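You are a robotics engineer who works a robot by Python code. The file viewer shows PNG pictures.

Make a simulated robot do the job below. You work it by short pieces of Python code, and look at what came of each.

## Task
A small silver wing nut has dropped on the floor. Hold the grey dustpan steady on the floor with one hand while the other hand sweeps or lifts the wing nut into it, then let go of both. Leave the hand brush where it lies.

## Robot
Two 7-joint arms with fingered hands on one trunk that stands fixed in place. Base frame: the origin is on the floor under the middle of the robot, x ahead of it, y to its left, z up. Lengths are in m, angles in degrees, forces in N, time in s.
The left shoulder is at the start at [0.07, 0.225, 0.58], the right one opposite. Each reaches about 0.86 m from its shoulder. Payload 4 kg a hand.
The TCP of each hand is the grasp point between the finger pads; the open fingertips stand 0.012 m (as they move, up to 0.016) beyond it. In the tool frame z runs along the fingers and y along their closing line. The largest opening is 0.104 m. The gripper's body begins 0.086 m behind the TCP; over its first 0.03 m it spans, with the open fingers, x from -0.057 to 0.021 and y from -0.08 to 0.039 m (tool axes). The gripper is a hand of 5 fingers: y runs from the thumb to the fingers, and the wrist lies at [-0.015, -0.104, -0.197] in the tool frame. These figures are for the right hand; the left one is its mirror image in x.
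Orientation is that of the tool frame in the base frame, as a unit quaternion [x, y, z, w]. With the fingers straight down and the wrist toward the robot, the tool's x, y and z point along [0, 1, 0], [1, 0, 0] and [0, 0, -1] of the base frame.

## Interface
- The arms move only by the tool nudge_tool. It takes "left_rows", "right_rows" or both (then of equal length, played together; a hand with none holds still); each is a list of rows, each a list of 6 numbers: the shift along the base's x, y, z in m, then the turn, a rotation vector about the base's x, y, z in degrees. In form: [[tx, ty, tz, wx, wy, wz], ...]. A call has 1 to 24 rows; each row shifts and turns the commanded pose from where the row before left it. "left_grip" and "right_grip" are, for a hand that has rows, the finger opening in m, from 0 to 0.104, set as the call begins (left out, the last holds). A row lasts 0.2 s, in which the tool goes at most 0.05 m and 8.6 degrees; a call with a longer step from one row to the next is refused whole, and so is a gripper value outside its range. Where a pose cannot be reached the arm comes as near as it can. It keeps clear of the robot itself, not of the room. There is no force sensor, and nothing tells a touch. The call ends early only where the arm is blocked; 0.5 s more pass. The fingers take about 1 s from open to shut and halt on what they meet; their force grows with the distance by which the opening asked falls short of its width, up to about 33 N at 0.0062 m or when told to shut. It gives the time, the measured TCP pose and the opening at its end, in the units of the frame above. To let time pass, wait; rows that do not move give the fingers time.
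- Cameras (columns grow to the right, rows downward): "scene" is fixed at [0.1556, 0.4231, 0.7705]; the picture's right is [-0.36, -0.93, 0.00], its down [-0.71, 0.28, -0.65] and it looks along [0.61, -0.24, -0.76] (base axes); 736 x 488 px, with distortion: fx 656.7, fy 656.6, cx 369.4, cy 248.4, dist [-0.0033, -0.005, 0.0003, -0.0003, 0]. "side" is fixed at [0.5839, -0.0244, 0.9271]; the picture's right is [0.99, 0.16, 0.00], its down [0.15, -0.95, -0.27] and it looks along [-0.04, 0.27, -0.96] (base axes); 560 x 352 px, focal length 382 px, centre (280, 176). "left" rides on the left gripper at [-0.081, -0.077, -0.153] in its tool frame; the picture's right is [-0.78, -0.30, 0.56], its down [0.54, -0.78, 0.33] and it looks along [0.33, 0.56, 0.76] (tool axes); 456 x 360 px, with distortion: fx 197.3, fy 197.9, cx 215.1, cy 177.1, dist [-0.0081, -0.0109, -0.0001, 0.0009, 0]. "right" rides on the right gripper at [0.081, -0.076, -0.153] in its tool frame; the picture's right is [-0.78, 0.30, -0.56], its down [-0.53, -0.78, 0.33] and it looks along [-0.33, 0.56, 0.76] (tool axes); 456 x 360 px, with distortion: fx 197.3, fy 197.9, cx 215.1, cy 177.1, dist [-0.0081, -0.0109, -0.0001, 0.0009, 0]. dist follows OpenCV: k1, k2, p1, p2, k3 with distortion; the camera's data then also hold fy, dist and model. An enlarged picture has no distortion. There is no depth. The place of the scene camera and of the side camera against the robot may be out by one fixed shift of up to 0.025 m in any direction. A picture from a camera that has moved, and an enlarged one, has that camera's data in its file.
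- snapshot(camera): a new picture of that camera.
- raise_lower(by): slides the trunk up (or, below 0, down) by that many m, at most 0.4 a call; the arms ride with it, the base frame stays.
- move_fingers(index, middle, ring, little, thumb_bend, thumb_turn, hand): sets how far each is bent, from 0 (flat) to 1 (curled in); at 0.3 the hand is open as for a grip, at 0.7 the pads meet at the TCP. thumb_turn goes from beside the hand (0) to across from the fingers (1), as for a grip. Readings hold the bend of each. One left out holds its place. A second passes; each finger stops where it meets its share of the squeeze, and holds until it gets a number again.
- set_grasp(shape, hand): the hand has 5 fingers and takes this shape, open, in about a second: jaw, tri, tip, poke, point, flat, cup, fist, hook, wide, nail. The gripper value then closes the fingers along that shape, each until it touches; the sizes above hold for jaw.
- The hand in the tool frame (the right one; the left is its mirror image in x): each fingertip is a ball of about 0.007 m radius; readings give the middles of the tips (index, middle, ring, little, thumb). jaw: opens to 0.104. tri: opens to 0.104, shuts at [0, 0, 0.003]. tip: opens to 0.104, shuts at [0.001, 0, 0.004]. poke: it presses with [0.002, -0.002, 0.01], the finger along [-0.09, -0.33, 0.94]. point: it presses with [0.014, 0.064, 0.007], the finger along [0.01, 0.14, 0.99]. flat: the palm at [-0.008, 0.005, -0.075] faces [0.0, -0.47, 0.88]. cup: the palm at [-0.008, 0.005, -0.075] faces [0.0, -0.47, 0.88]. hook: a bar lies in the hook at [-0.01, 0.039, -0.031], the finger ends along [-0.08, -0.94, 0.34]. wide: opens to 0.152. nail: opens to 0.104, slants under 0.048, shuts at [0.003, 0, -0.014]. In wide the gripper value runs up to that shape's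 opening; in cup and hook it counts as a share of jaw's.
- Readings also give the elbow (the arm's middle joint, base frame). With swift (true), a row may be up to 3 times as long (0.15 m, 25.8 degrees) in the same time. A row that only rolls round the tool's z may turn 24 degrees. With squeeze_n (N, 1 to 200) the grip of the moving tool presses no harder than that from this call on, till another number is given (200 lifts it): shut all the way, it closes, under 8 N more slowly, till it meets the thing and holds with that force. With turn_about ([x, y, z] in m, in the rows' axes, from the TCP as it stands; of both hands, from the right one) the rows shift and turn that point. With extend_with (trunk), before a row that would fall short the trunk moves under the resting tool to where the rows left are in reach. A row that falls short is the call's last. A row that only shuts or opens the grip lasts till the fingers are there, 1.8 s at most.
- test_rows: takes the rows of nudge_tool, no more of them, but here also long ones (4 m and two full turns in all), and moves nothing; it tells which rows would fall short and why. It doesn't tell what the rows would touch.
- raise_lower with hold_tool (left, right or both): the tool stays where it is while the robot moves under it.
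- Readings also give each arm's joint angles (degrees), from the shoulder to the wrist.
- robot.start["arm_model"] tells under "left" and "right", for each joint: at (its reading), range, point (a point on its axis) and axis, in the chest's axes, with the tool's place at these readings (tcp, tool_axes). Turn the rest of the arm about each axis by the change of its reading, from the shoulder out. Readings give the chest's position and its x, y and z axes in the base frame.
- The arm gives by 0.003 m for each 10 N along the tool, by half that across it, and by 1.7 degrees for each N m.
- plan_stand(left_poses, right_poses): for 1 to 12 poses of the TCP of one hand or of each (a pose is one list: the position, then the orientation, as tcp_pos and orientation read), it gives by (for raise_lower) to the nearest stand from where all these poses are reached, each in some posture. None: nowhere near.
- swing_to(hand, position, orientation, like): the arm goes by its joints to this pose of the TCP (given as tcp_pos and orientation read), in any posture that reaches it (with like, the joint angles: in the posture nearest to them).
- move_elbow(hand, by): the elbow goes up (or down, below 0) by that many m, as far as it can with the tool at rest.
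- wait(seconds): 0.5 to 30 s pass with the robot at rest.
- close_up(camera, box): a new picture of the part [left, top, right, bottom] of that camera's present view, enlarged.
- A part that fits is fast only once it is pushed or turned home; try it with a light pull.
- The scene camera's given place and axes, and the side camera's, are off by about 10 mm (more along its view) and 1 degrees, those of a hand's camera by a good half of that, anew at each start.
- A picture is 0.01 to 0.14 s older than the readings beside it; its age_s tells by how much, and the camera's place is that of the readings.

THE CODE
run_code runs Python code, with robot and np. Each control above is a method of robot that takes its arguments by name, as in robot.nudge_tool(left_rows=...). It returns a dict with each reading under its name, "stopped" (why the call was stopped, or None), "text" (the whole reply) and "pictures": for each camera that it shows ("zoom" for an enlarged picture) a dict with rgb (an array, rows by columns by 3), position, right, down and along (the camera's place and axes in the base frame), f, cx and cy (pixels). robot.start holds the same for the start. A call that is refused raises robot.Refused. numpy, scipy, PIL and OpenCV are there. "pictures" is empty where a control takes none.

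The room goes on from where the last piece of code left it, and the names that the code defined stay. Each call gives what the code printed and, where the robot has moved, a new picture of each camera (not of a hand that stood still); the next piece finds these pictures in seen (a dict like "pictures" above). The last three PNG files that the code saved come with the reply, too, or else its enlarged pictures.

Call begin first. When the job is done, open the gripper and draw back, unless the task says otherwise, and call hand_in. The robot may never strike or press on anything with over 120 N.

Request:
begin()

```text
The code runs in /workdir/runs/start0.
time_s: 0.0
left_tcp_pos: [0.3834, 0.336, 0.26]
left_orientation: [0.707, 0.707, 0.0, 0.001]
left_opening: 0.104
left_shape: jaw
left_bend: [0.3, 0.3, 0.3, 0.3, 0.3, 0.97]
left_fingertips: [[-0.0061, 0.0581, 0.0027], [0.0106, 0.0589, 0.0041], [0.028, 0.0595, 0.0], [0.0429, 0.0567, -0.0194], [-0.0001, -0.0592, 0.0026]]
left_joint angles: [-19.4, 40.3, 15.7, 136.9, 35.4, -80.0, 19.6]
left_elbow: [0.0096, 0.4434, 0.3406]
right_tcp_pos: [0.5793, 0.0195, 0.365]
right_orientation: [0.708, 0.706, 0.001, 0.0]
right_opening: 0.1037
right_shape: jaw
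right_bend: [0.3, 0.3, 0.3, 0.3, 0.3, 0.97]
right_fingertips: [[0.0056, 0.0576, 0.0031], [-0.011, 0.0582, 0.0036], [-0.0282, 0.0595, 0.0005], [-0.0426, 0.0571, -0.0189], [0.0002, -0.059, 0.0019]]
right_joint angles: [75.8, 14.2, -75.5, 93.9, -139.1, 91.3, -107.5]
right_elbow: [0.385, -0.2845, 0.5058]
trunk travel left (down, up): [-0.075, 0.865]
chest position: [0.0002, 0.0008, 0.5795]
chest axes: [[1.0, -0.0002, -0.0001], [0.0002, 1.0, -0.0001], [0.0001, 0.0001, 1.0]]
at 0 s; pictures: scene, right, left, side
```

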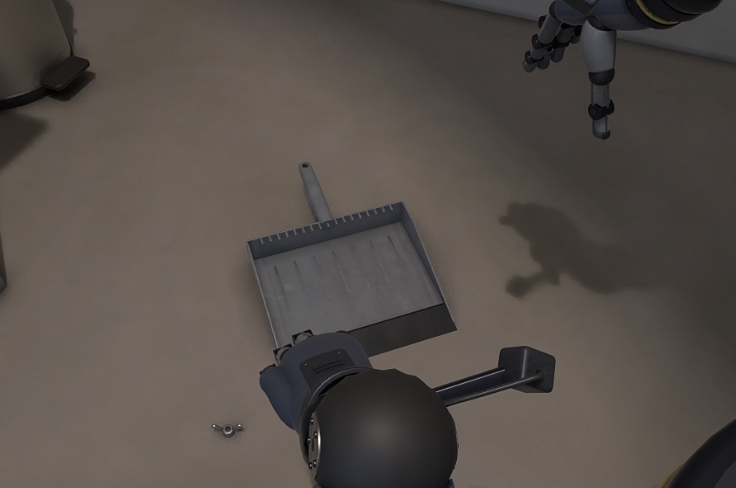

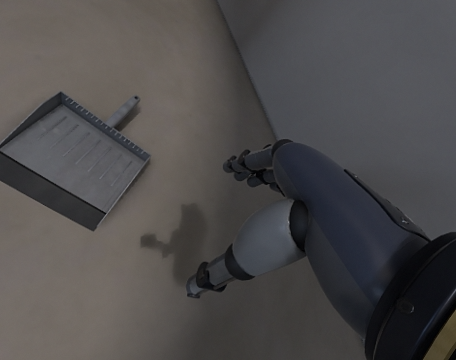

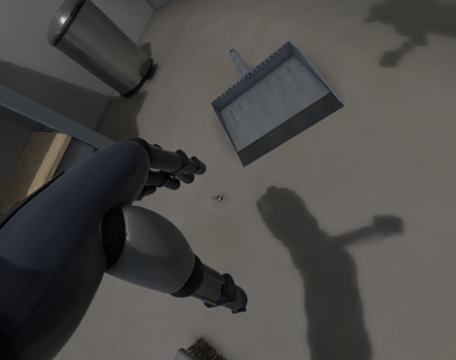

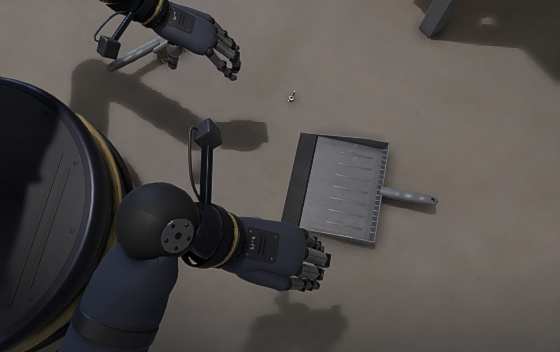

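```python
import numpy as np, json
print(robot.start.keys())
for k,v in robot.start['pictures'].items():
    print(k,{a:(b if a!='rgb' else b.shape) for a,b in v.items()})
print(json.dumps(robot.start['arm_model']))
r1=robot.close_up(camera='scene',box=[190,400,270,460])
r2=robot.close_up(camera='side',box=[260,70,460,260])
r3=robot.close_up(camera='scene',box=[220,140,480,380])
print(r1['text'])
print({a:(b if a!='rgb' else b.shape) for a,b in r1['pictures']['zoom'].items()})
```

```text
dict_keys(['stopped', 'text', 'time_s', 'left_tcp_pos', 'left_orientation', 'left_opening', 'left_shape', 'left_bend', 'left_fingertips', 'left_joint angles', 'left_elbow', 'right_tcp_pos', 'right_orientation', 'right_opening', 'right_shape', 'right_bend', 'right_fingertips', 'right_joint angles', 'right_elbow', 'trunk travel left (down, up)', 'chest position', 'chest axes', 'pictures', 'arm_model'])
scene {'position': array([0.1556, 0.4231, 0.7705]), 'right': array([-0.364 , -0.9314,  0.    ]), 'down': array([-0.7059,  0.2759, -0.6524]), 'along': array([ 0.6076, -0.2375, -0.7579]), 'f': 656.7, 'cx': 369.4, 'cy': 248.4, 'fy': 656.6, 'dist': array([-0.0033, -0.005 ,  0.0003, -0.0003,  0.    ]), 'model': 'radial', 'age_s': 0.121, 'rgb': (488, 736, 3)}
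right {'position': array([0.5043, 0.1003, 0.5197]), 'right': array([ 0.2969, -0.7762,  0.5562]), 'down': array([-0.777 , -0.5349, -0.3319]), 'along': array([ 0.5551, -0.3337, -0.7619]), 'f': 197.3, 'cx': 215.1, 'cy': 177.1, 'fy': 197.9, 'dist': array([-0.0081, -0.0109, -0.0001,  0.0009,  0.    ]), 'model': 'radial', 'age_s': 0.125, 'rgb': (360, 456, 3)}
left {'position': array([0.306 , 0.255 , 0.4124]), 'right': array([-0.2964, -0.776 , -0.5566]), 'down': array([-0.7768,  0.5349, -0.3322]), 'along': array([ 0.5556,  0.3339, -0.7615]), 'f': 197.3, 'cx': 215.1, 'cy': 177.1, 'fy': 197.9, 'dist': array([-0.0081, -0.0109, -0.0001,  0.0009,  0.    ]), 'model': 'radial', 'age_s': 0.13, 'rgb': (360, 456, 3)}
side {'position': array([ 0.5839, -0.0244,  0.9271]), 'right': array([0.9871, 0.16  , 0.    ]), 'down': array([ 0.1538, -0.9491, -0.2748]), 'along': array([-0.044 ,  0.2713, -0.9615]), 'f': 382.3, 'cx': 280.0, 'cy': 176.0, 'age_s': 0.121, 'rgb': (352, 560, 3)}
{"left": {"at": [-19.35, 40.33, 15.7, 136.86, 35.42, -80.01, 19.65], "range": [[-66.0, 170.0], [-23.0, 147.0], [-147.0, 147.0], [2.0, 144.0], [-164.0, 164.0], [-115.0, 115.0], [-172.0, 172.0]], "point": [[0.0699, 0.1549, 0.0001], [0.0699, 0.2249, 0.0001], [0.0449, 0.289, -0.0711], [0.0059, 0.4427, -0.2403], [0.1004, 0.4217, -0.2107], [0.2785, 0.3518, -0.1222], [0.3116, 0.3518, -0.1662]], "axis": [[0.0, -1.0, -0.0001], [0.9435, 0.0, -0.3313], [0.2525, -0.6473, 0.7191], [0.0489, -0.7337, -0.6777], [-0.845, 0.3314, -0.4197], [-0.2688, -0.9417, -0.2022], [-0.6018, 0.0003, 0.7986]], "slides": [false, false, false, false, false, false, false], "tcp": [0.383, 0.3368, -0.3195], "tool_axes": [[0.0003, 1.0, -0.0001], [1.0, -0.0003, 0.0], [0.0, -0.0001, -1.0]]}, "right": {"at": [75.83, 14.23, -75.54, 93.94, -139.07, 91.34, -107.51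], "range": [[-66.0, 170.0], [-23.0, 147.0], [-147.0, 147.0], [2.0, 144.0], [-164.0, 164.0], [-115.0, 115.0], [-172.0, 172.0]], "point": [[0.0699, -0.1551, 0.0001], [0.0699, -0.2251, 0.0], [0.163, -0.2494, -0.0234], [0.3859, -0.2874, -0.0745], [0.4275, -0.1965, -0.0592], [0.4753, 0.0045, -0.017], [0.5084, 0.0045, -0.061]], "axis": [[0.0, -1.0, -0.0001], [-0.2446, 0.0001, -0.9696], [0.9399, -0.2458, -0.2371], [0.1773, -0.2422, 0.9539], [0.2265, 0.9533, 0.1999], [-0.7614, 0.3013, -0.574], [0.6019, -0.0002, -0.7986]], "slides": [false, false, false, false, false, false, false], "tcp": [0.5798, 0.0195, -0.2143], "tool_axes": [[0.0005, 1.0, 0.0002], [1.0, -0.0005, 0.0001], [0.0001, 0.0002, -1.0]]}}
8.10 times; it has an f, cx and cy of its own
{'position': array([0.1556, 0.4231, 0.7705]), 'right': array([-0.364 , -0.9314,  0.    ]), 'down': array([-0.7059,  0.2759, -0.6524]), 'along': array([ 0.6076, -0.2375, -0.7579]), 'f': 5322.0, 'cx': 1497.9, 'cy': -1229.1, 'age_s': 0.121, 'rgb': (486, 736, 3)}
at 0 s; pictures: 002_zoom.png, 003_zoom.png, 004_zoom.png
```

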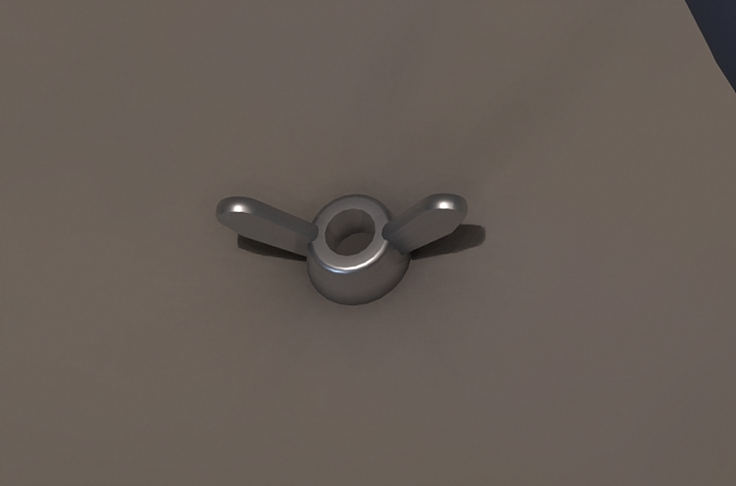

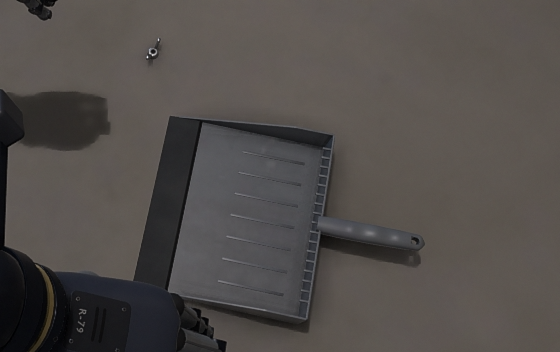

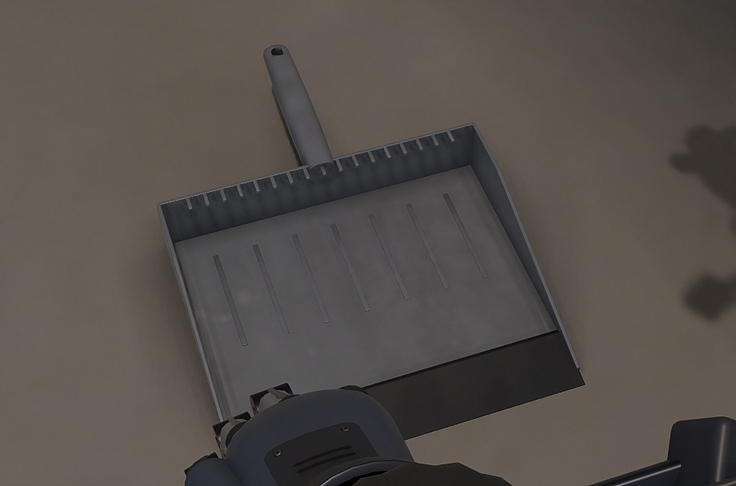

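```python
import cv2
from PIL import Image
from scipy.spatial.transform import Rotation as Rot
np.set_printoptions(precision=4,suppress=True)
def ray(p,u,v):
    fy=p.get('fy',p['f'])
    if 'dist' in p:
        K=np.array([[p['f'],0,p['cx']],[0,fy,p['cy']],[0,0,1]])
        x,y=cv2.undistortPoints(np.array([[[u,v]]],float),K,np.array(p['dist']))[0,0]
    else: x,y=(u-p['cx'])/p['f'],(v-p['cy'])/fy
    d=p['along']+x*p['right']+y*p['down']
    return np.array(p['position']),d/np.linalg.norm(d)
def onz(p,u,v,z=0):
    o,d=ray(p,u,v); return o+d*(z-o[2])/d[2]
def tri(*obs):
    A=np.zeros((3,3));b=np.zeros(3);rs=[]
    for p,u,v in obs:
        o,d=ray(p,u,v);M=np.eye(3)-np.outer(d,d);A+=M;b+=M@o;rs.append((o,M))
    X=np.linalg.solve(A,b)
    return X,[round(float(np.linalg.norm(M@(X-o))),4) for o,M in rs]
def proj(p,X):
    d=np.array(X)-p['position'];z=d@p['along'];x=d@p['right']/z;y=d@p['down']/z
    if 'dist' in p:
        k1,k2,p1,p2,k3=p['dist'];r2=x*x+y*y;s=1+k1*r2+k2*r2*r2
        x,y=x*s+2*p1*x*y+p2*(r2+2*x*x),y*s+p1*(r2+2*y*y)+2*p2*x*y
    return np.array([p['cx']+p['f']*x,p['cy']+p.get('fy',p['f'])*y])
P0=robot.start['pictures']
z1=r1['pictures']['zoom'];z2=r2['pictures']['zoom'];z3=r3['pictures']['zoom']
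print('nut scene',onz(z1,350,230,0.011),onz(z1,358,262,0.0),'wings',onz(z1,218,210,0.017),onz(z1,466,207,0.017))
print('nut side',onz(z2,153,52,0.01))
print('nut left',onz(P0['left'],218,198,0.005))
print('nut tri',tri((z1,350,230),(z2,153,52)))
print('handle hole',tri((z3,277,50),(z2,415,241)))
print('handle root',tri((z3,320,166),(z2,320,224)))
print('back L top',tri((z3,160,204),(z2,333,135)))
print('back R top',tri((z3,476,124),(z2,307,320)))
print('lip R',onz(z3,585,384),onz(P0['right'],94,230),onz(P0['left'],343,105))
print('lip L',onz(z2,170,116),onz(P0['left'],243,166))
r4=robot.close_up(camera='left',box=[190,30,370,180])
r5=robot.close_up(camera='right',box=[0,70,180,240])
r6=robot.close_up(camera='left',box=[195,180,245,220])
```

```text
nut scene [0.555  0.4547 0.011 ] [0.5551 0.4553 0.    ] wings [0.5623 0.4724 0.017 ] [0.5491 0.4373 0.017 ]
nut side [0.5375 0.4512 0.01  ]
nut left [0.5435 0.4469 0.005 ]
nut tri (array([0.5422, 0.4492, 0.0255]), [0.0067, 0.0067])
handle hole (array([0.9084, 0.227 , 0.0674]), [0.0113, 0.0113])
handle root (array([0.7923, 0.2328, 0.0543]), [0.0104, 0.0104])
back L top (array([0.7962, 0.3531, 0.0584]), [0.0086, 0.0086])
back R top (array([0.7873, 0.1095, 0.0575]), [0.0114, 0.0114])
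lip R [0.589  0.1218 0.    ] [0.5748 0.1014 0.    ] [0.5722 0.1035 0.    ]
lip L [0.5757 0.3619 0.    ] [0.5857 0.3525 0.    ]
at 0 s; pictures: 005_zoom.png, 006_zoom.png, 007_zoom.png
```

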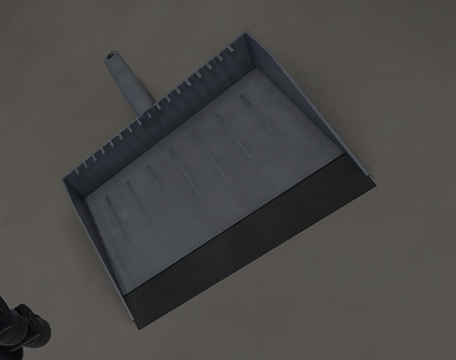

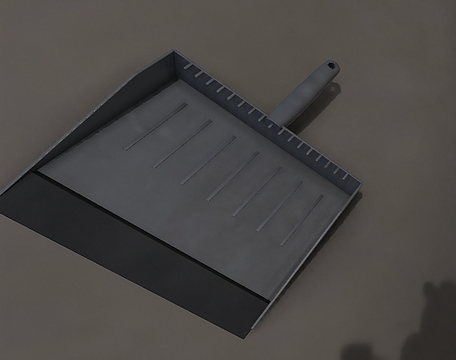

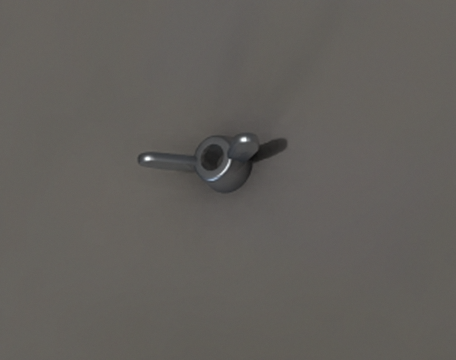

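```python
z4=r4['pictures']['zoom'];z5=r5['pictures']['zoom'];z6=r6['pictures']['zoom']
print('backL',tri((z4,63,179),(z5,174,51)))
print('backR',tri((z4,247,32),(z5,362,184)))
print('hole',tri((z4,111,56),(z5,331,66)))
print('lipR',tri((z4,377,184),(z5,244,338)))
print('wallfrontR',tri((z4,369,176),(z5,251,330)))
print('lip back R',tri((z4,346,153),(z5,270,301)))
print('lip back L',tri((z4,123,295),(z5,37,170)))
print('nut',onz(z6,212,158,0.011),onz(z6,226,168,0))
print('brush',onz(P0['side'],110,68,0.02),onz(P0['side'],175,55,0.02))
def R_of(yaw,tilt=0,roll=0):
    # yaw about z from the standard pose, then tilt about base y (fingers forward for +), then roll about base x
    R0=Rot.from_matrix(np.array([[0,1,0],[1,0,0],[0,0,-1]]).T)
    return Rot.from_euler('x',roll,degrees=True)*Rot.from_euler('y',-tilt,degrees=True)*Rot.from_euler('z',yaw,degrees=True)*R0
for x in (0.66,0.70,0.73):
    for tilt in (25,35,45,55):
        R=R_of(90,tilt)
        r=robot.plan_stand(right_poses=[[x,0.103,0.025]+list(R.as_quat())])
        print(x,tilt,r['text'][:150])
r=robot.plan_stand(right_poses=[[0.82,0.225,0.06]+list(R_of(90,50).as_quat())]);print(r['text'])
r=robot.plan_stand(left_poses=[[0.543,0.447,0.004]+list(R_of(-21).as_quat()),[0.68,0.28,0.02]+list(R_of(0).as_quat())]);print(r['text'])
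```

```text
backL (array([0.8043, 0.3381, 0.043 ]), [0.0044, 0.0044])
backR (array([0.7883, 0.0903, 0.0464]), [0.0023, 0.0023])
hole (array([0.909 , 0.2081, 0.0607]), [0.0036, 0.0036])
lipR (array([ 0.5729,  0.1003, -0.0057]), [0.0001, 0.0001])
wallfrontR (array([ 0.5833,  0.0996, -0.004 ]), [0.0007, 0.0007])
lip back R (array([ 0.618 ,  0.0997, -0.0009]), [0.0003, 0.0003])
lip back L (array([ 0.6345,  0.3481, -0.0058]), [0.0042, 0.0042])
nut [0.5405 0.443  0.011 ] [0.5417 0.4451 0.    ]
brush [0.0437 0.4562 0.02  ] [0.2066 0.523  0.02  ]
0.66 25 by: None
0.66 35 by: None
0.66 45 by: None
0.66 55 by: None
0.7 25 by: None
0.7 35 by: None
0.7 45 by: None
0.7 55 by: None
0.73 25 by: None
0.73 35 by: None
0.73 45 by: None
0.73 55 by: None
by: None
by: None
at 0 s; pictures: scene, side
```

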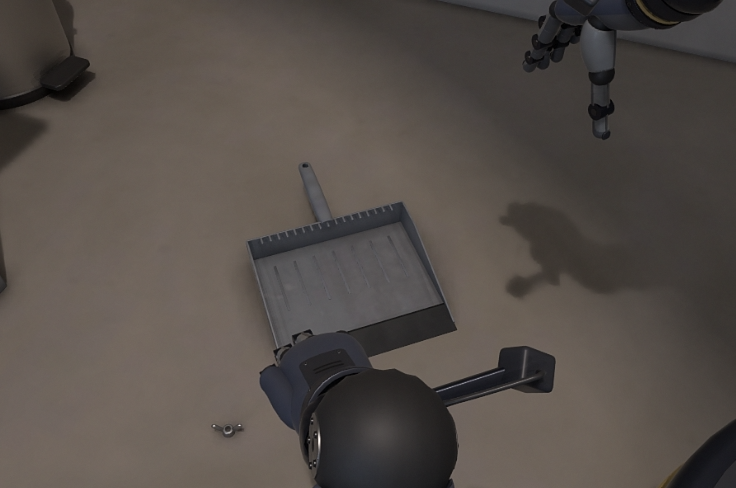

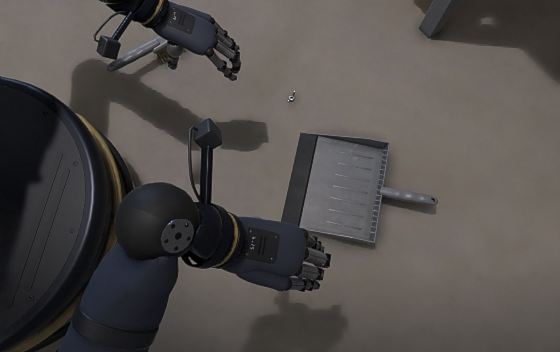

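```python
print(R_of(0).as_quat(), R_of(90,45).as_matrix())
for pose in ([0.543,0.447,0.004]+list(R_of(-21).as_quat()),[0.68,0.28,0.02]+list(R_of(0).as_quat()),[0.543,0.447,0.05]+list(R_of(0).as_quat()),[0.543,0.447,0.15]+list(R_of(0).as_quat())):
    r=robot.plan_stand(left_poses=[pose]);print(pose[:3],r['text'])
r=robot.test_rows(left_rows=[[0.16,0.111,0,0,0,-21],[0,0,-0.15,0,0,0],[0,0,-0.05,0,0,0],[0,0,-0.03,0,0,0],[0,0,-0.025,0,0,0]]);print(r['text'])
AM=robot.start['arm_model']
def fk(hand,q,chest=(0,0,0.5795)):
    m=AM[hand];R=np.eye(3);t=np.zeros(3);pts=[]
    for a,p,ax,qq in zip(m['at'],m['point'],m['axis'],q):
        p=np.array(p);ax=np.array(ax)/np.linalg.norm(ax)
        pts.append(R@p+t+chest)
        Ri=Rot.from_rotvec(ax*np.radians(qq-a)).as_matrix()
        t=t+R@(p-Ri@p);R=R@Ri
    return R@np.array(m['tcp'])+t+chest,R@np.array(m['tool_axes']).T,pts
from scipy.optimize import least_squares
def ik(hand,pos,R,chest=(0,0,0.505),n=12,q0=None,seed=0):
    rg=np.array(AM[hand]['range']);rng=np.random.default_rng(seed);out=[]
    for i in range(n):
        s=np.array(q0,float) if (q0 is not None and i==0) else rg[:,0]+(rg[:,1]-rg[:,0])*rng.uniform(.15,.85,7)
        def f(q):
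            p,Rm,_=fk(hand,q,np.array(chest))
            return np.r_[p-pos,0.2*Rot.from_matrix(Rm@R.as_matrix().T).as_rotvec()]
        s=least_squares(f,np.clip(s,rg[:,0]+3.1,rg[:,1]-3.1),bounds=(rg[:,0]+3,rg[:,1]-3),max_nfev=60)
        out.append((np.linalg.norm(s.fun),s.x))
    out.sort(key=lambda a:a[0]);return out
print(ik('left',np.array([0.543,0.447,0.004]),R_of(-21),n=4))
print(ik('right',np.array([0.68,0.1,0.025]),R_of(90,45),n=4))
```

```text
[0.7071 0.7071 0.     0.    ] [[-0.7071  0.      0.7071]
 [ 0.      1.      0.    ]
 [-0.7071  0.     -0.7071]]
[0.543, 0.447, 0.004] by: 0.0
[0.68, 0.28, 0.02] by: None
[0.543, 0.447, 0.05] by: 0.0
[0.543, 0.447, 0.15] by: 0.0
every row is in reach
left fingertips at the last pose, as now bent (base frame): [[0.595, 0.421, 0.002], [0.602, 0.437, 0.001], [0.609, 0.452, 0.005], [0.612, 0.467, 0.024], [0.488, 0.469, 0.003]]
[(np.float64(6.694875131891792e-09), array([  71.1128,   58.125 , -123.826 ,   65.9893,  -12.3766,   10.7146,
        103.1883])), (np.float64(8.35398595711009e-09), array([  16.1934,   45.2677,  -17.8359,   66.0027, -108.9357,   45.2882,
        142.4002])), (np.float64(0.0035336336763752848), array([  62.3799,    0.1048,  108.3029,   64.4063,  -31.5449,  -72.2199,
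       -110.0554])), (np.float64(0.00969498434137903), array([  80.8227,   12.6012,  143.7331,   63.6922,  -62.838 ,  -52.9157,
       -124.9219]))]
[(np.float64(1.1226789453382501e-07), array([  62.3025,   -5.6091, -112.8394,   33.9846,  -37.8292,    1.4462,
         67.5077])), (np.float64(0.021434239881740653), array([  57.953 ,  -20.    ,  143.998 ,    5.    ,  -71.2316,  -25.336 ,
       -156.881 ])), (np.float64(0.021441819001703905), array([ 57.955 , -20.    , 144.    ,   5.    , 108.7628,  25.3261,
        23.1213])), (np.float64(0.32560277960766704), array([-63.    , 144.    ,  33.0862, 112.317 , -57.8885,  -9.9703,
       107.7906]))]
at 0 s; pictures: scene, side
```

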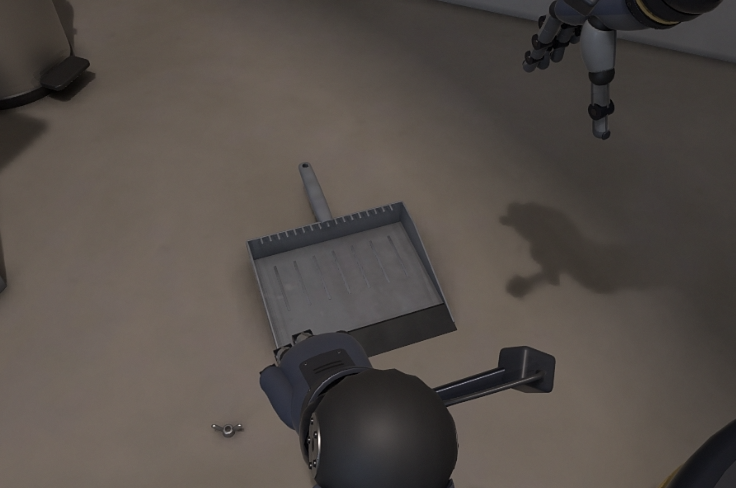

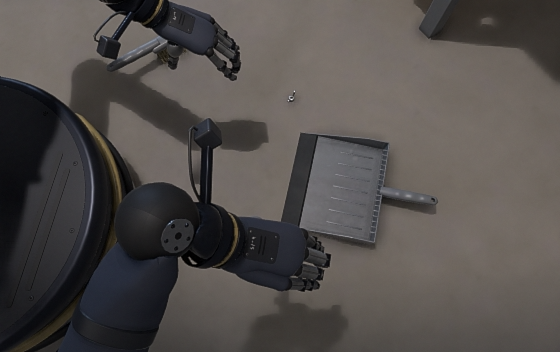

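```python
S=dict(robot.start)
def upd(r):
    for k,v in r.items():
        if k not in('pictures','text'): S[k]=v
    return r
def cur(h): return np.array(S[h+'_tcp_pos']),Rot.from_quat(S[h+'_orientation'])
def row_to(h,pos,R,frm=None):
    p,Rc=frm if frm is not None else cur(h)
    return list(np.array(pos)-p)+list((R*Rc.inv()).as_rotvec(degrees=True))
for tilt in (35,45):
    a=(np.array([0.60,0.09,0.2]),R_of(90,tilt))
    rows=[row_to('right',*a),[0.03,0.01,-0.1,0,0,0],[0.03,0,-0.04,0,0,0],[0.0,0,-0.035,0,0,0]]
    print(robot.test_rows(right_rows=rows)['text'])
print(robot.test_rows(left_rows=[row_to('left',[0.68,0.28,0.1],R_of(0)),[0,0,-0.08,0,0,0]])['text'])
```

```text
right hand would fall short: row 4 (row 4: joint 3 at its end (1 is at the shoulder); short by 0.032 m and 0.0 degrees; the last pose is in reach with the trunk moved by -0.05 m; with extend_with the robot looks for a place from which the rows are in reach)
right fingertips at the last pose, as now bent (base frame): [[0.657, 0.158, 0.02], [0.672, 0.159, 0.028], [0.683, 0.159, 0.042], [0.685, 0.157, 0.066], [0.662, 0.041, 0.024]]
right hand would fall short: row 2, 4 (row 2: joint 5, 7 at its end (1 is at the shoulder); short by 0.047 m and 1.0 degrees; the last pose is in reach with the trunk moved by -0.05 m; with extend_with the robot looks for a place from which the rows are in reach)
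right fingertips at the last pose, as now bent (base frame): [[0.658, 0.158, 0.019], [0.671, 0.159, 0.03], [0.68, 0.159, 0.045], [0.677, 0.157, 0.069], [0.662, 0.041, 0.024]]
every row is in reach
left fingertips at the last pose, as now bent (base frame): [[0.738, 0.275, 0.017], [0.739, 0.292, 0.016], [0.74, 0.309, 0.02], [0.737, 0.324, 0.039], [0.621, 0.281, 0.018]]
at 0 s; pictures: scene, side
```

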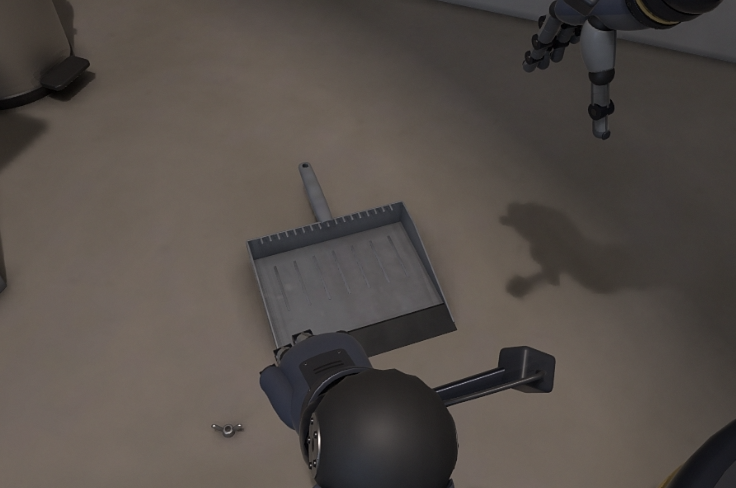

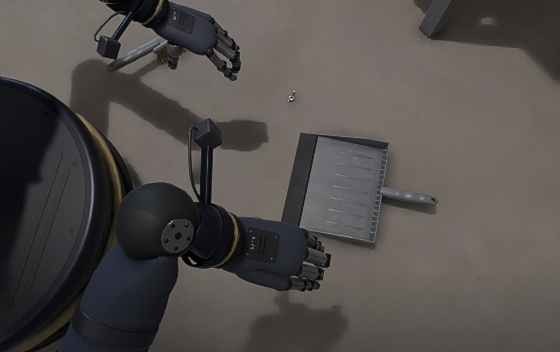

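```python
r=upd(robot.raise_lower(by=-0.07));print(r['text'])
ch=np.array(S['chest position'])
for pos,R in (([0.69,0.098,0.025],R_of(88,45)),([0.69,0.098,0.025],R_of(88,45,10)),([0.71,0.098,0.025],R_of(88,50,5)),([0.64,0.09,0.16],R_of(88,45))):
    print(pos)
    for q0 in ([62,-5,-112,34,-37,1,67],[50,0,-70,40,-70,10,67],[40,-5,-40,40,-90,20,67]):
        e,q=ik('right',np.array(pos),R,chest=ch,n=1,q0=q0)[0]
        print(round(e,4),q.round(0),fk('right',q,ch)[2][3])
```

```text
time_s: 1.4
left_tcp_pos: [0.3839, 0.3362, 0.1912]
left_orientation: [0.707, 0.707, 0.0, 0.001]
left_opening: 0.104
left_shape: jaw
left_bend: [0.3, 0.3, 0.3, 0.3, 0.3, 0.97]
left_fingertips: [[-0.0061, 0.0581, 0.0027], [0.0106, 0.0589, 0.0041], [0.028, 0.0595, 0.0], [0.0429, 0.0567, -0.0194], [-0.0001, -0.0592, 0.0026]]
left_joint angles: [-19.4, 40.4, 15.7, 136.9, 35.5, -80.0, 19.7]
left_elbow: [0.0044, 0.4432, 0.2697]
right_tcp_pos: [0.5796, 0.0192, 0.2957]
right_orientation: [0.708, 0.706, 0.001, 0.0]
right_opening: 0.1037
right_shape: jaw
right_bend: [0.3, 0.3, 0.3, 0.3, 0.3, 0.97]
right_fingertips: [[0.0056, 0.0576, 0.0031], [-0.011, 0.0582, 0.0036], [-0.0282, 0.0595, 0.0005], [-0.0426, 0.0571, -0.0189], [0.0002, -0.059, 0.0019]]
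right_joint angles: [75.8, 14.2, -75.4, 93.9, -139.1, 91.4, -107.6]
right_elbow: [0.3859, -0.2872, 0.4352]
trunk travel left (down, up): [-0.005, 0.935]
chest position: [-0.0005, 0.001, 0.51]
chest axes: [[1.0, 0.0, -0.0002], [0.0, 1.0, -0.0002], [0.0002, 0.0002, 1.0]]
[0.69, 0.098, 0.025]
0.0 [ 57.  -8. -98.  26. -43.   6.  59.] [ 0.3408 -0.1604  0.3324]
0.0 [ 55.  -8. -87.  26. -67.   9.  71.] [ 0.3346 -0.1609  0.3231]
0.0 [ 49.  -9. -60.  26. -98.  15.  75.] [ 0.3188 -0.1537  0.3048]
[0.69, 0.098, 0.025]
0.0 [ 51.  -8. -74.  22. -30.  16.  27.] [ 0.3244 -0.1613  0.3093]
0.0 [ 50.  -8. -68.  22. -39.  16.  31.] [ 0.3217 -0.1599  0.3063]
0.0 [ 46. -11. -42.  22. -75.  21.  40.] [ 0.3097 -0.149   0.2958]
[0.71, 0.098, 0.025]
0.0105 [ 51.  -9. -76.  22. -21.  10.  14.] [ 0.324  -0.156   0.3105]
0.0052 [ 52. -16. -59.   7. -36.  18.  12.] [ 0.3231 -0.1183  0.3264]
0.0052 [ 52. -16. -47.   7. -50.  18.  14.] [ 0.3231 -0.1183  0.3264]
[0.64, 0.09, 0.16]
0.0029 [  87.    7. -125.   77.    4.  -19.   47.] [ 0.398  -0.2478  0.4821]
0.0 [  67.   14.  -93.   77. -148.   28.  168.] [ 0.3686 -0.2821  0.3819]
0.0 [  39.    4.  -48.   77. -149.   45.  123.] [ 0.2888 -0.23    0.2628]
at 1 s; pictures: scene, right, left, side
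```

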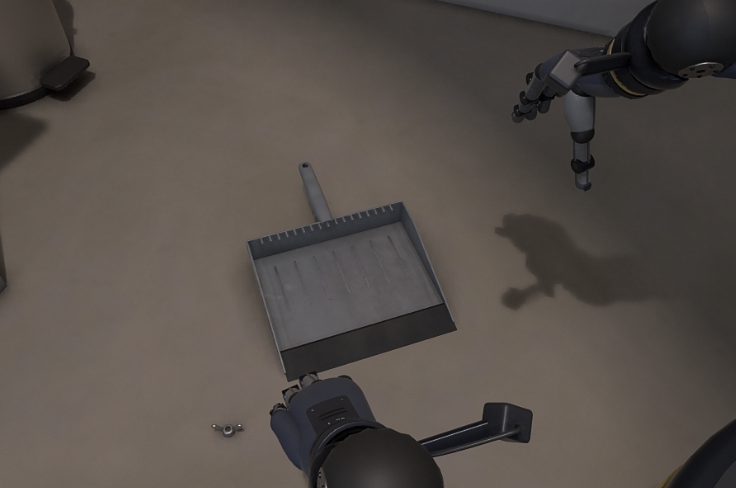

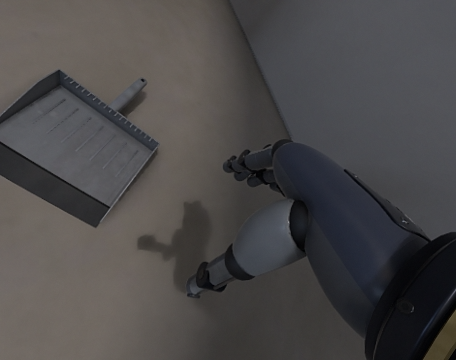

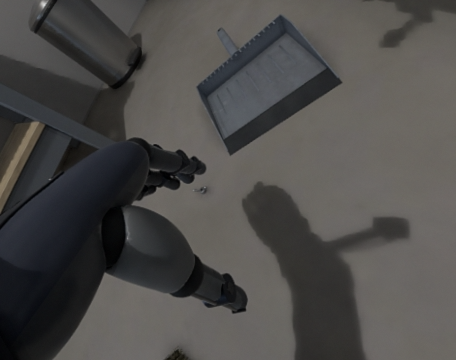

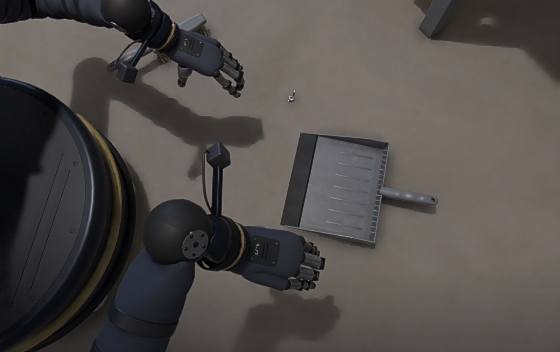

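```python
P1=r['pictures'] if r['pictures'] else seen
pr=seen['right']
print('room wall',onz(pr,232,5),onz(pr,288,135),onz(seen['scene'],450,3),onz(P0['scene'],735,62))
q0=np.array(S['right_joint angles'])
e,q1=ik('right',np.array([0.64,0.08,0.18]),R_of(88,45),chest=ch,n=1,q0=[67,14,-93,77,32,-28,-12])[0];print(e,q1)
for t in np.linspace(0,1,9):
    p,Rm,pts=fk('right',q0+(q1-q0)*t,ch)
    print(p,p+Rm@np.array([0.081,-0.076,-0.153]),pts[3])
# left wall profile from the right zoom
def onplane(p,u,v,X0,n):
    o,d=ray(p,u,v);return o+d*((np.array(X0)-o)@n)/(d@n)
n=np.array([0.05,1,0])
for uv in ((174,51),(140,72),(70,131),(0,192),(176,77)): print(uv,onplane(z5,*uv,[0.8,0.342,0],n))
for uv in ((247,32),(272,54),(369,176),(255,67)): print(uv,onplane(z4,*uv,[0.785,0.094,0],np.array([0.04,1,0])))
```

```text
room wall [ 1.8614  0.1769 -0.    ] [ 1.2769 -0.3708  0.    ] [ 1.3957 -0.2595  0.    ] [ 0.9709 -0.7028  0.    ]
5.6436421512403135e-09 [ 68.7885  15.9208 -92.0232  80.1741  34.3459 -29.2192 -13.2593]
[0.5795 0.0205 0.2963] [0.5036 0.1015 0.4493] [ 0.3854 -0.2862  0.4354]
[0.5181 0.0937 0.2714] [0.5032 0.1107 0.4591] [ 0.3839 -0.2873  0.4299]
[0.4662 0.1554 0.291 ] [0.5245 0.105  0.4637] [ 0.3822 -0.2884  0.4245]
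[0.4518 0.1985 0.3382] [0.5585 0.0864 0.4467] [ 0.3804 -0.2895  0.4191]
[0.4843 0.2176 0.3817] [0.5865 0.06   0.4027] [ 0.3786 -0.2906  0.4137]
[0.5497 0.2106 0.3915] [0.5907 0.033  0.3412] [ 0.3766 -0.2918  0.4084]
[0.6174 0.1797 0.3531] [0.5652 0.0127 0.2816] [ 0.3746 -0.2929  0.4031]
[0.6544 0.1325 0.274 ] [0.5196 0.0039 0.2419] [ 0.3724 -0.2941  0.3979]
[0.64 0.08 0.18] [0.4727 0.0069 0.2291] [ 0.3701 -0.2954  0.3927]
(174, 51) [0.8118 0.3414 0.0267]
(140, 72) [0.7649 0.3438 0.0275]
(70, 131) [0.6778 0.3481 0.0061]
(0, 192) [ 0.602   0.3519 -0.0151]
(176, 77) [ 0.812   0.3414 -0.0223]
(247, 32) [0.7838 0.094  0.0512]
(272, 54) [0.7309 0.0962 0.0519]
(369, 176) [0.5802 0.1022 0.0013]
(255, 67) [ 0.7936  0.0937 -0.0004]
at 1 s; pictures: none, as the robot has not moved
```

```python
CMD={h:cur(h) for h in('left','right')}
def rows_for(h,pos,R,step=0.03,rstep=6):
    d=np.array(row_to(h,pos,R,CMD[h]))
    n=int(max(1,np.ceil(np.linalg.norm(d[:3])/step),np.ceil(np.linalg.norm(d[3:])/rstep)))
    return [list(map(float,d/n))]*n
def brief(r,h):
    print('stopped',r['stopped'],'|',h,np.array(r[h+'_tcp_pos']),r[h+'_orientation'],'open',r[h+'_opening'],'q',r[h+'_joint angles'],'chest',r['chest position'])
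def go(h,pos,R=None,step=0.03,rstep=6,grip=None,**kw):
    if R is None:R=CMD[h][1]
    rows=rows_for(h,pos,R,step,rstep)
    assert len(rows)<=24
    a={h+'_rows':rows}
    if grip is not None:a[h+'_grip']=grip
    r=upd(robot.nudge_tool(**a,**kw))
    CMD[h]=(np.array(pos,float),R)
    if r['stopped']: CMD[h]=cur(h);print(r['text'])
    brief(r,h);return r
def tips(h):
    p,R=cur(h);return p+R.apply(np.array(S[h+'_fingertips']))
go('left',[0.46,0.47,0.17],R_of(-10))
r=upd(robot.swing_to(hand='right',position=[0.64,0.08,0.18],orientation=list(R_of(88,45).as_quat()),like=list(q1)));print(r['text'])
CMD['right']=cur('right')
```

```text
stopped None | left [0.4585 0.4711 0.1705] [0.766, 0.643, -0.003, -0.001] open 0.1038 q [-9.7, 51.7, 18.2, 103.7, 60.6, -66.8, -10.5] chest [-0.0005, 0.001, 0.51]
time_s: 7.5
left_tcp_pos: [0.4583, 0.4708, 0.1704]
left_orientation: [0.765, 0.644, -0.002, -0.001]
left_opening: 0.1038
left_shape: jaw
left_bend: [0.3, 0.3, 0.3, 0.3, 0.3, 0.97]
left_fingertips: [[-0.0061, 0.0581, 0.0027], [0.0106, 0.0589, 0.0041], [0.028, 0.0595, 0.0], [0.0429, 0.0567, -0.0194], [-0.0001, -0.0592, 0.0026]]
left_joint angles: [-9.9, 51.6, 18.3, 104.0, 60.3, -66.7, -10.4]
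left_elbow: [0.0518, 0.4877, 0.3062]
right_tcp_pos: [0.6389, 0.0801, 0.1795]
right_orientation: [0.014, 0.924, 0.006, 0.383]
right_opening: 0.1037
right_shape: jaw
right_bend: [0.3, 0.3, 0.3, 0.3, 0.3, 0.97]
right_fingertips: [[0.0056, 0.0576, 0.0031], [-0.011, 0.0582, 0.0036], [-0.0282, 0.0595, 0.0005], [-0.0426, 0.0571, -0.0189], [0.0002, -0.059, 0.0019]]
right_joint angles: [68.1, 15.8, -91.1, 80.1, 34.5, -29.6, -14.4]
right_elbow: [0.3726, -0.2915, 0.3923]
trunk travel left (down, up): [-0.005, 0.935]
chest position: [-0.0005, 0.001, 0.5104]
chest axes: [[1.0, 0.0, -0.0001], [0.0, 1.0, -0.0002], [0.0001, 0.0002, 1.0]]
at 8 s; pictures: scene, right, left, side
```

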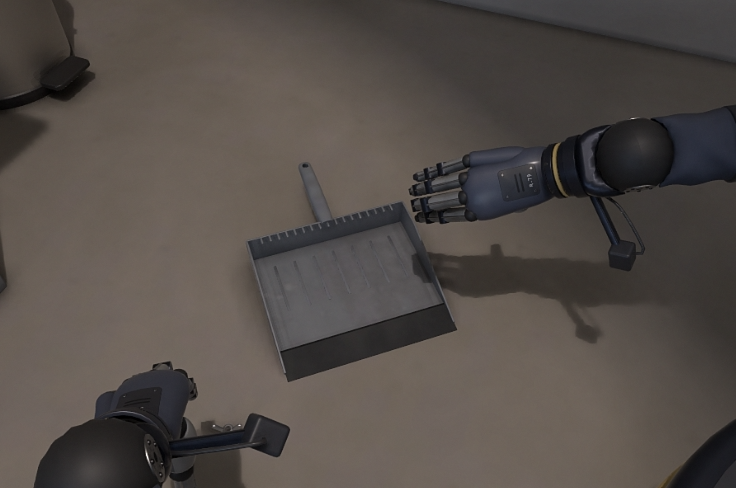

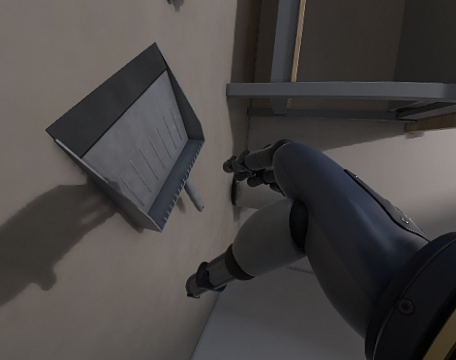

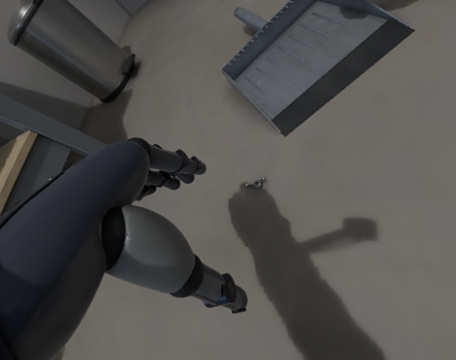

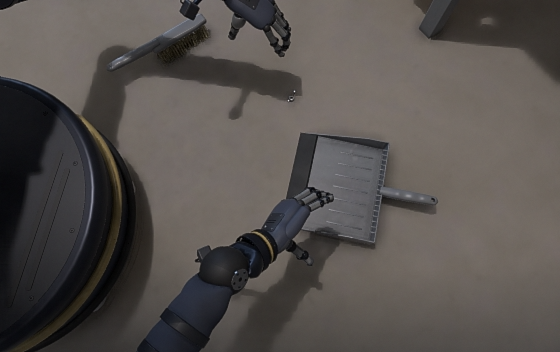

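```python
P2=dict(seen)
z7=robot.close_up(camera='right',box=[30,100,210,245])['pictures']['zoom']
z8=robot.close_up(camera='left',box=[225,160,285,208])['pictures']['zoom']
z9=robot.close_up(camera='right',box=[130,105,270,215])['pictures']['zoom']
```

```text
at 8 s; pictures: 038_zoom.png, 039_zoom.png, 040_zoom.png
```

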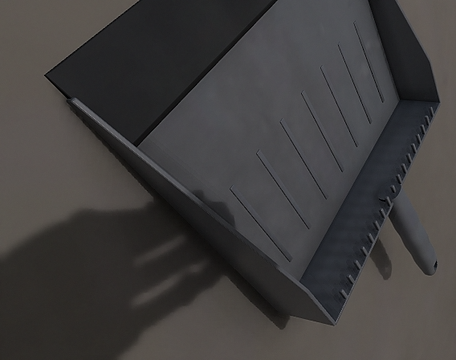

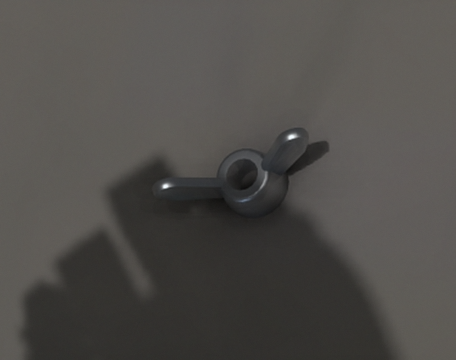

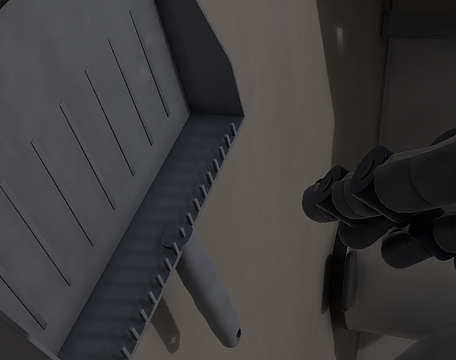

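```python
print('lipR',onz(z7,44,75),tri((z7,44,75),(z5,244,338)),tri((z7,44,75),(z4,377,184)))
print('wallfront',tri((z7,70,99),(z5,251,330)),tri((z7,70,99),(z4,369,176)))
print('backR',tri((z7,335,324),(z5,362,184)),tri((z7,335,324),(z4,247,32)))
print('kink',tri((z7,277,268),(z4,272,54)))
print('backL',tri((z7,439,102),(z5,174,51)),tri((z7,439,102),(z4,63,179)))
print('nut top',tri((z8,243,174),(z6,212,158)),onz(z8,243,174,0.011),onz(z8,256,184,0.0))
print('wings',onz(z8,160,188,0.018),onz(z8,296,135,0.018),tri((z8,165,187),(z6,147,159)),tri((z8,293,137),(z6,244,141)))
Rg=R_of(88,45)
rows=[row_to('right',[0.69,0.098,0.10],Rg),[0,0,-0.03,0,0,0],[0,0,-0.03,0,0,0],[0,0,-0.02,0,0,0]]
print(robot.test_rows(right_rows=rows)['text'])
```

```text
lipR [0.5734 0.1058 0.    ] (array([0.57  , 0.101 , 0.0099]), [0.0011, 0.0011]) (array([0.5698, 0.1036, 0.0031]), [0.0022, 0.0022])
wallfront (array([0.5798, 0.0993, 0.0146]), [0.0003, 0.0003]) (array([0.5819, 0.1031, 0.0037]), [0.0028, 0.0028])
backR (array([0.779 , 0.0897, 0.0583]), [0.0012, 0.0012]) (array([0.7853, 0.0934, 0.0522]), [0.0018, 0.0018])
kink (array([0.722 , 0.0979, 0.0472]), [0.0093, 0.0093])
backL (array([0.7913, 0.3271, 0.0577]), [0.0014, 0.0014]) (array([0.8016, 0.3405, 0.0499]), [0.0013, 0.0013])
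nut top (array([0.5348, 0.4388, 0.0199]), [0.0005, 0.0005]) [0.5391 0.4399 0.011 ] [0.5408 0.4402 0.    ]
wings [0.5468 0.4565 0.018 ] [0.5341 0.4241 0.018 ] (array([0.541 , 0.4537, 0.0279]), [0.0005, 0.0005]) (array([0.5289, 0.4242, 0.0286]), [0.0004, 0.0004])
every row is in reach
right fingertips at the last pose, as now bent (base frame): [[0.691, 0.156, 0.016], [0.703, 0.156, 0.027], [0.713, 0.156, 0.042], [0.71, 0.153, 0.066], [0.691, 0.039, 0.017]]
at 8 s; pictures: scene, side
```

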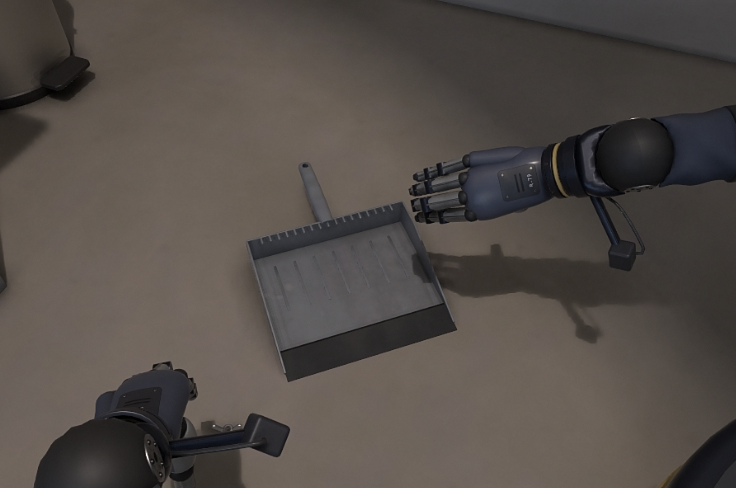

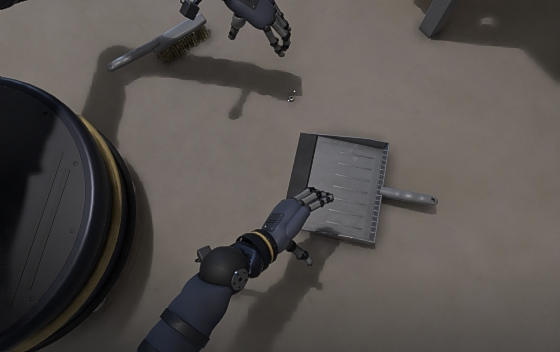

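```python
r=upd(robot.set_grasp(shape='tri',hand='right'))
CMD['right']=(np.array([0.64,0.08,0.18]),R_of(88,45))
Rg=R_of(87.5,45)
r=go('right',[0.69,0.098,0.075],Rg,step=0.02,grip=0.05)
print(tips('right'),r['right_fingertips'],r['right_bend'])
```

```text
stopped None | right [0.6902 0.0968 0.0755] [0.02, 0.923, 0.009, 0.384] open 0.0481 q [65.0, 0.2, -104.2, 45.0, 47.9, -6.9, -22.4] chest [-0.0006, 0.001, 0.5104]
[[0.6882 0.129  0.0675]
 [0.7004 0.1284 0.0796]
 [0.6694 0.0892 0.1319]
 [0.6722 0.087  0.145 ]
 [0.6913 0.0649 0.0726]] [[0.0085, 0.0319, 0.0042], [-0.0087, 0.032, 0.0044], [-0.0257, -0.0064, -0.0545], [-0.037, -0.0081, -0.0617], [-0.0001, -0.0319, 0.0028]] [0.51, 0.51, 0.95, 0.96, 0.5, 1.0]
at 10 s; pictures: scene, right, side
```

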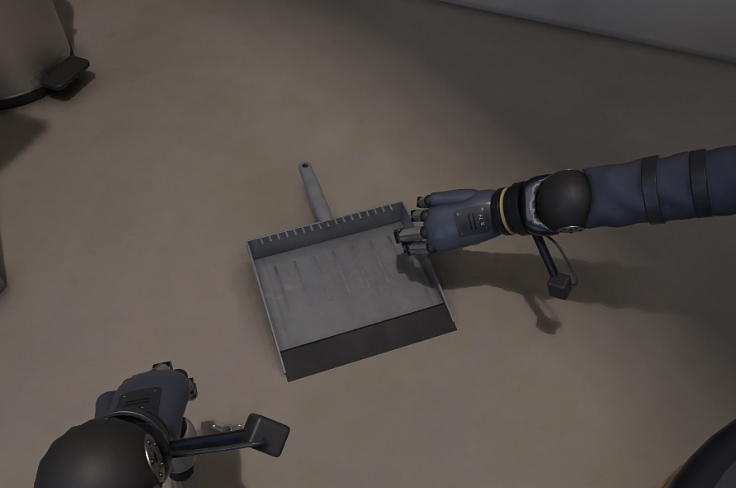

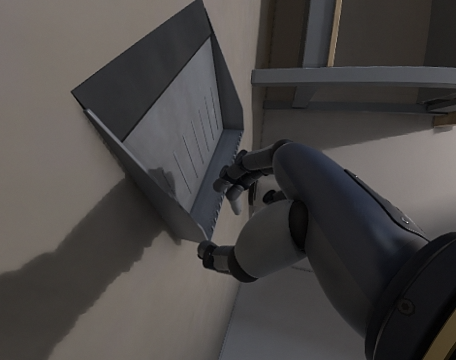

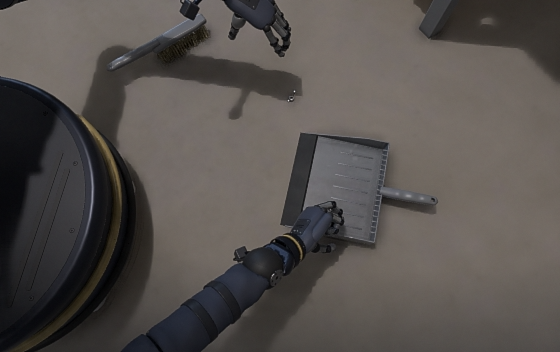

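```python
def show(p,pts,name,scale=2,color=(255,0,0)):
    im=cv2.resize(np.clip((p['rgb']/255.)**0.7*255,0,255).astype(np.uint8),None,fx=scale,fy=scale,interpolation=cv2.INTER_CUBIC)
    for X in pts:
        u,v=proj(p,X);cv2.drawMarker(im,(int(round((u+.5)*scale-.5)),int(round((v+.5)*scale-.5))),color,cv2.MARKER_CROSS,9,1)
    Image.fromarray(im).save(name)
za=robot.close_up(camera='right',box=[60,80,270,280])['pictures']['zoom']
T=tips('right')
show(za,[T[0],T[1],T[4],[0.5715,0.103,0],[0.581,0.102,0.005],[0.782,0.092,0.053],[0.729,0.095,0.053]],'a.png')
zb=robot.close_up(camera='right',box=[160,150,270,280])['pictures']['zoom']
show(zb,[T[0],T[1],T[4],[0.782,0.092,0.053],[0.729,0.095,0.053]],'b.png')
```

```text
at 10 s; pictures: a.png, b.png
```

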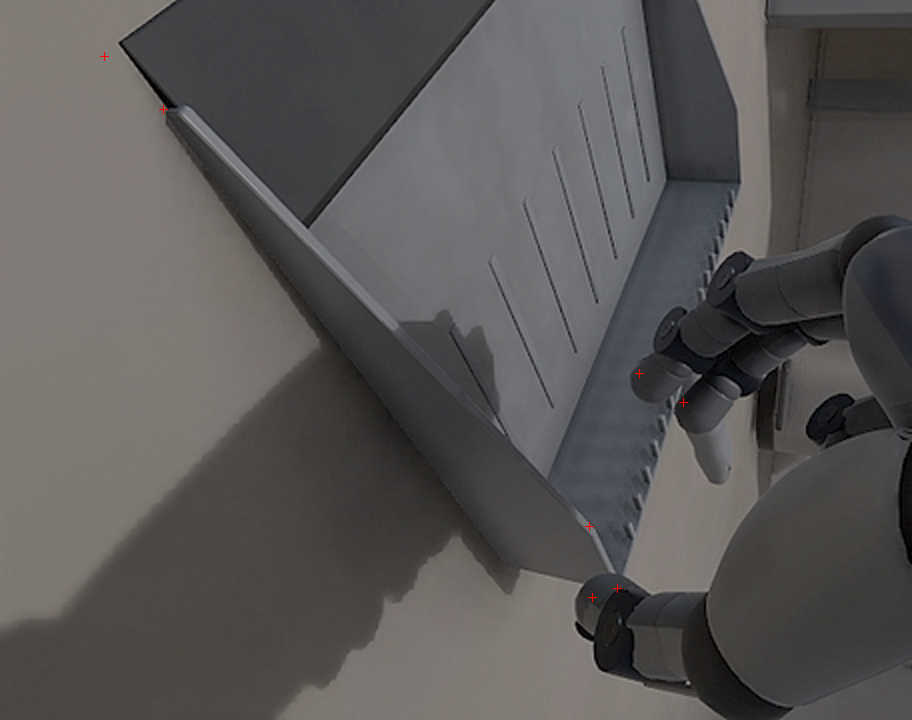

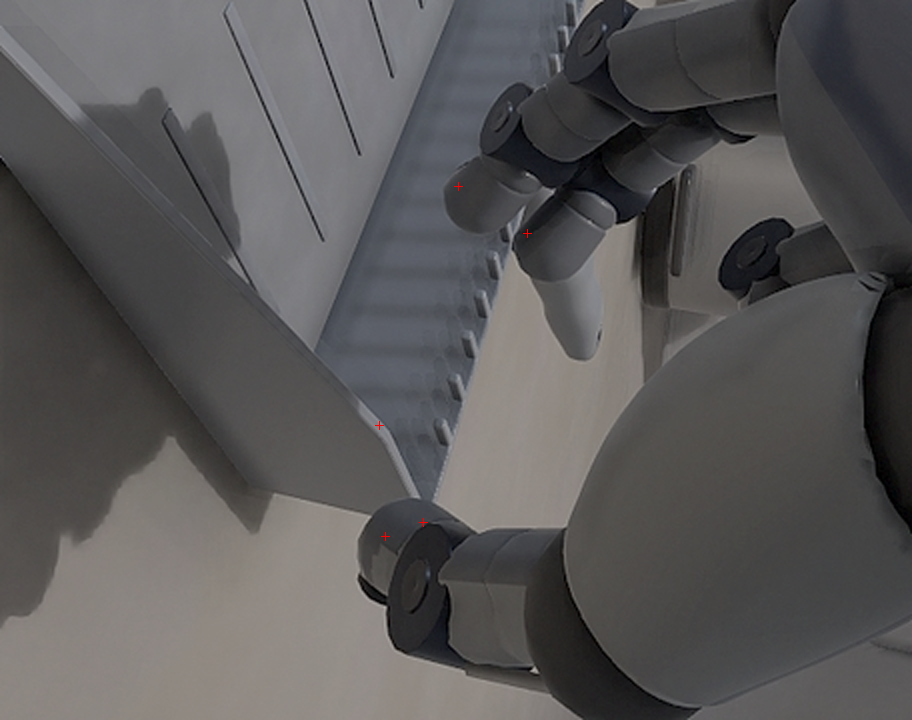

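```python
zc=robot.close_up(camera='left',box=[140,130,270,330])['pictures']['zoom']
TL=tips('left');show(zc,TL,'a.png')
zd=robot.close_up(camera='left',box=[205,0,425,170])['pictures']['zoom']
show(zd,[],'b.png')
ze=robot.close_up(camera='scene',box=[230,145,480,395])['pictures']['zoom']
show(ze,[],'c.png',scale=1)
```

```text
at 10 s; pictures: a.png, b.png, c.png
```

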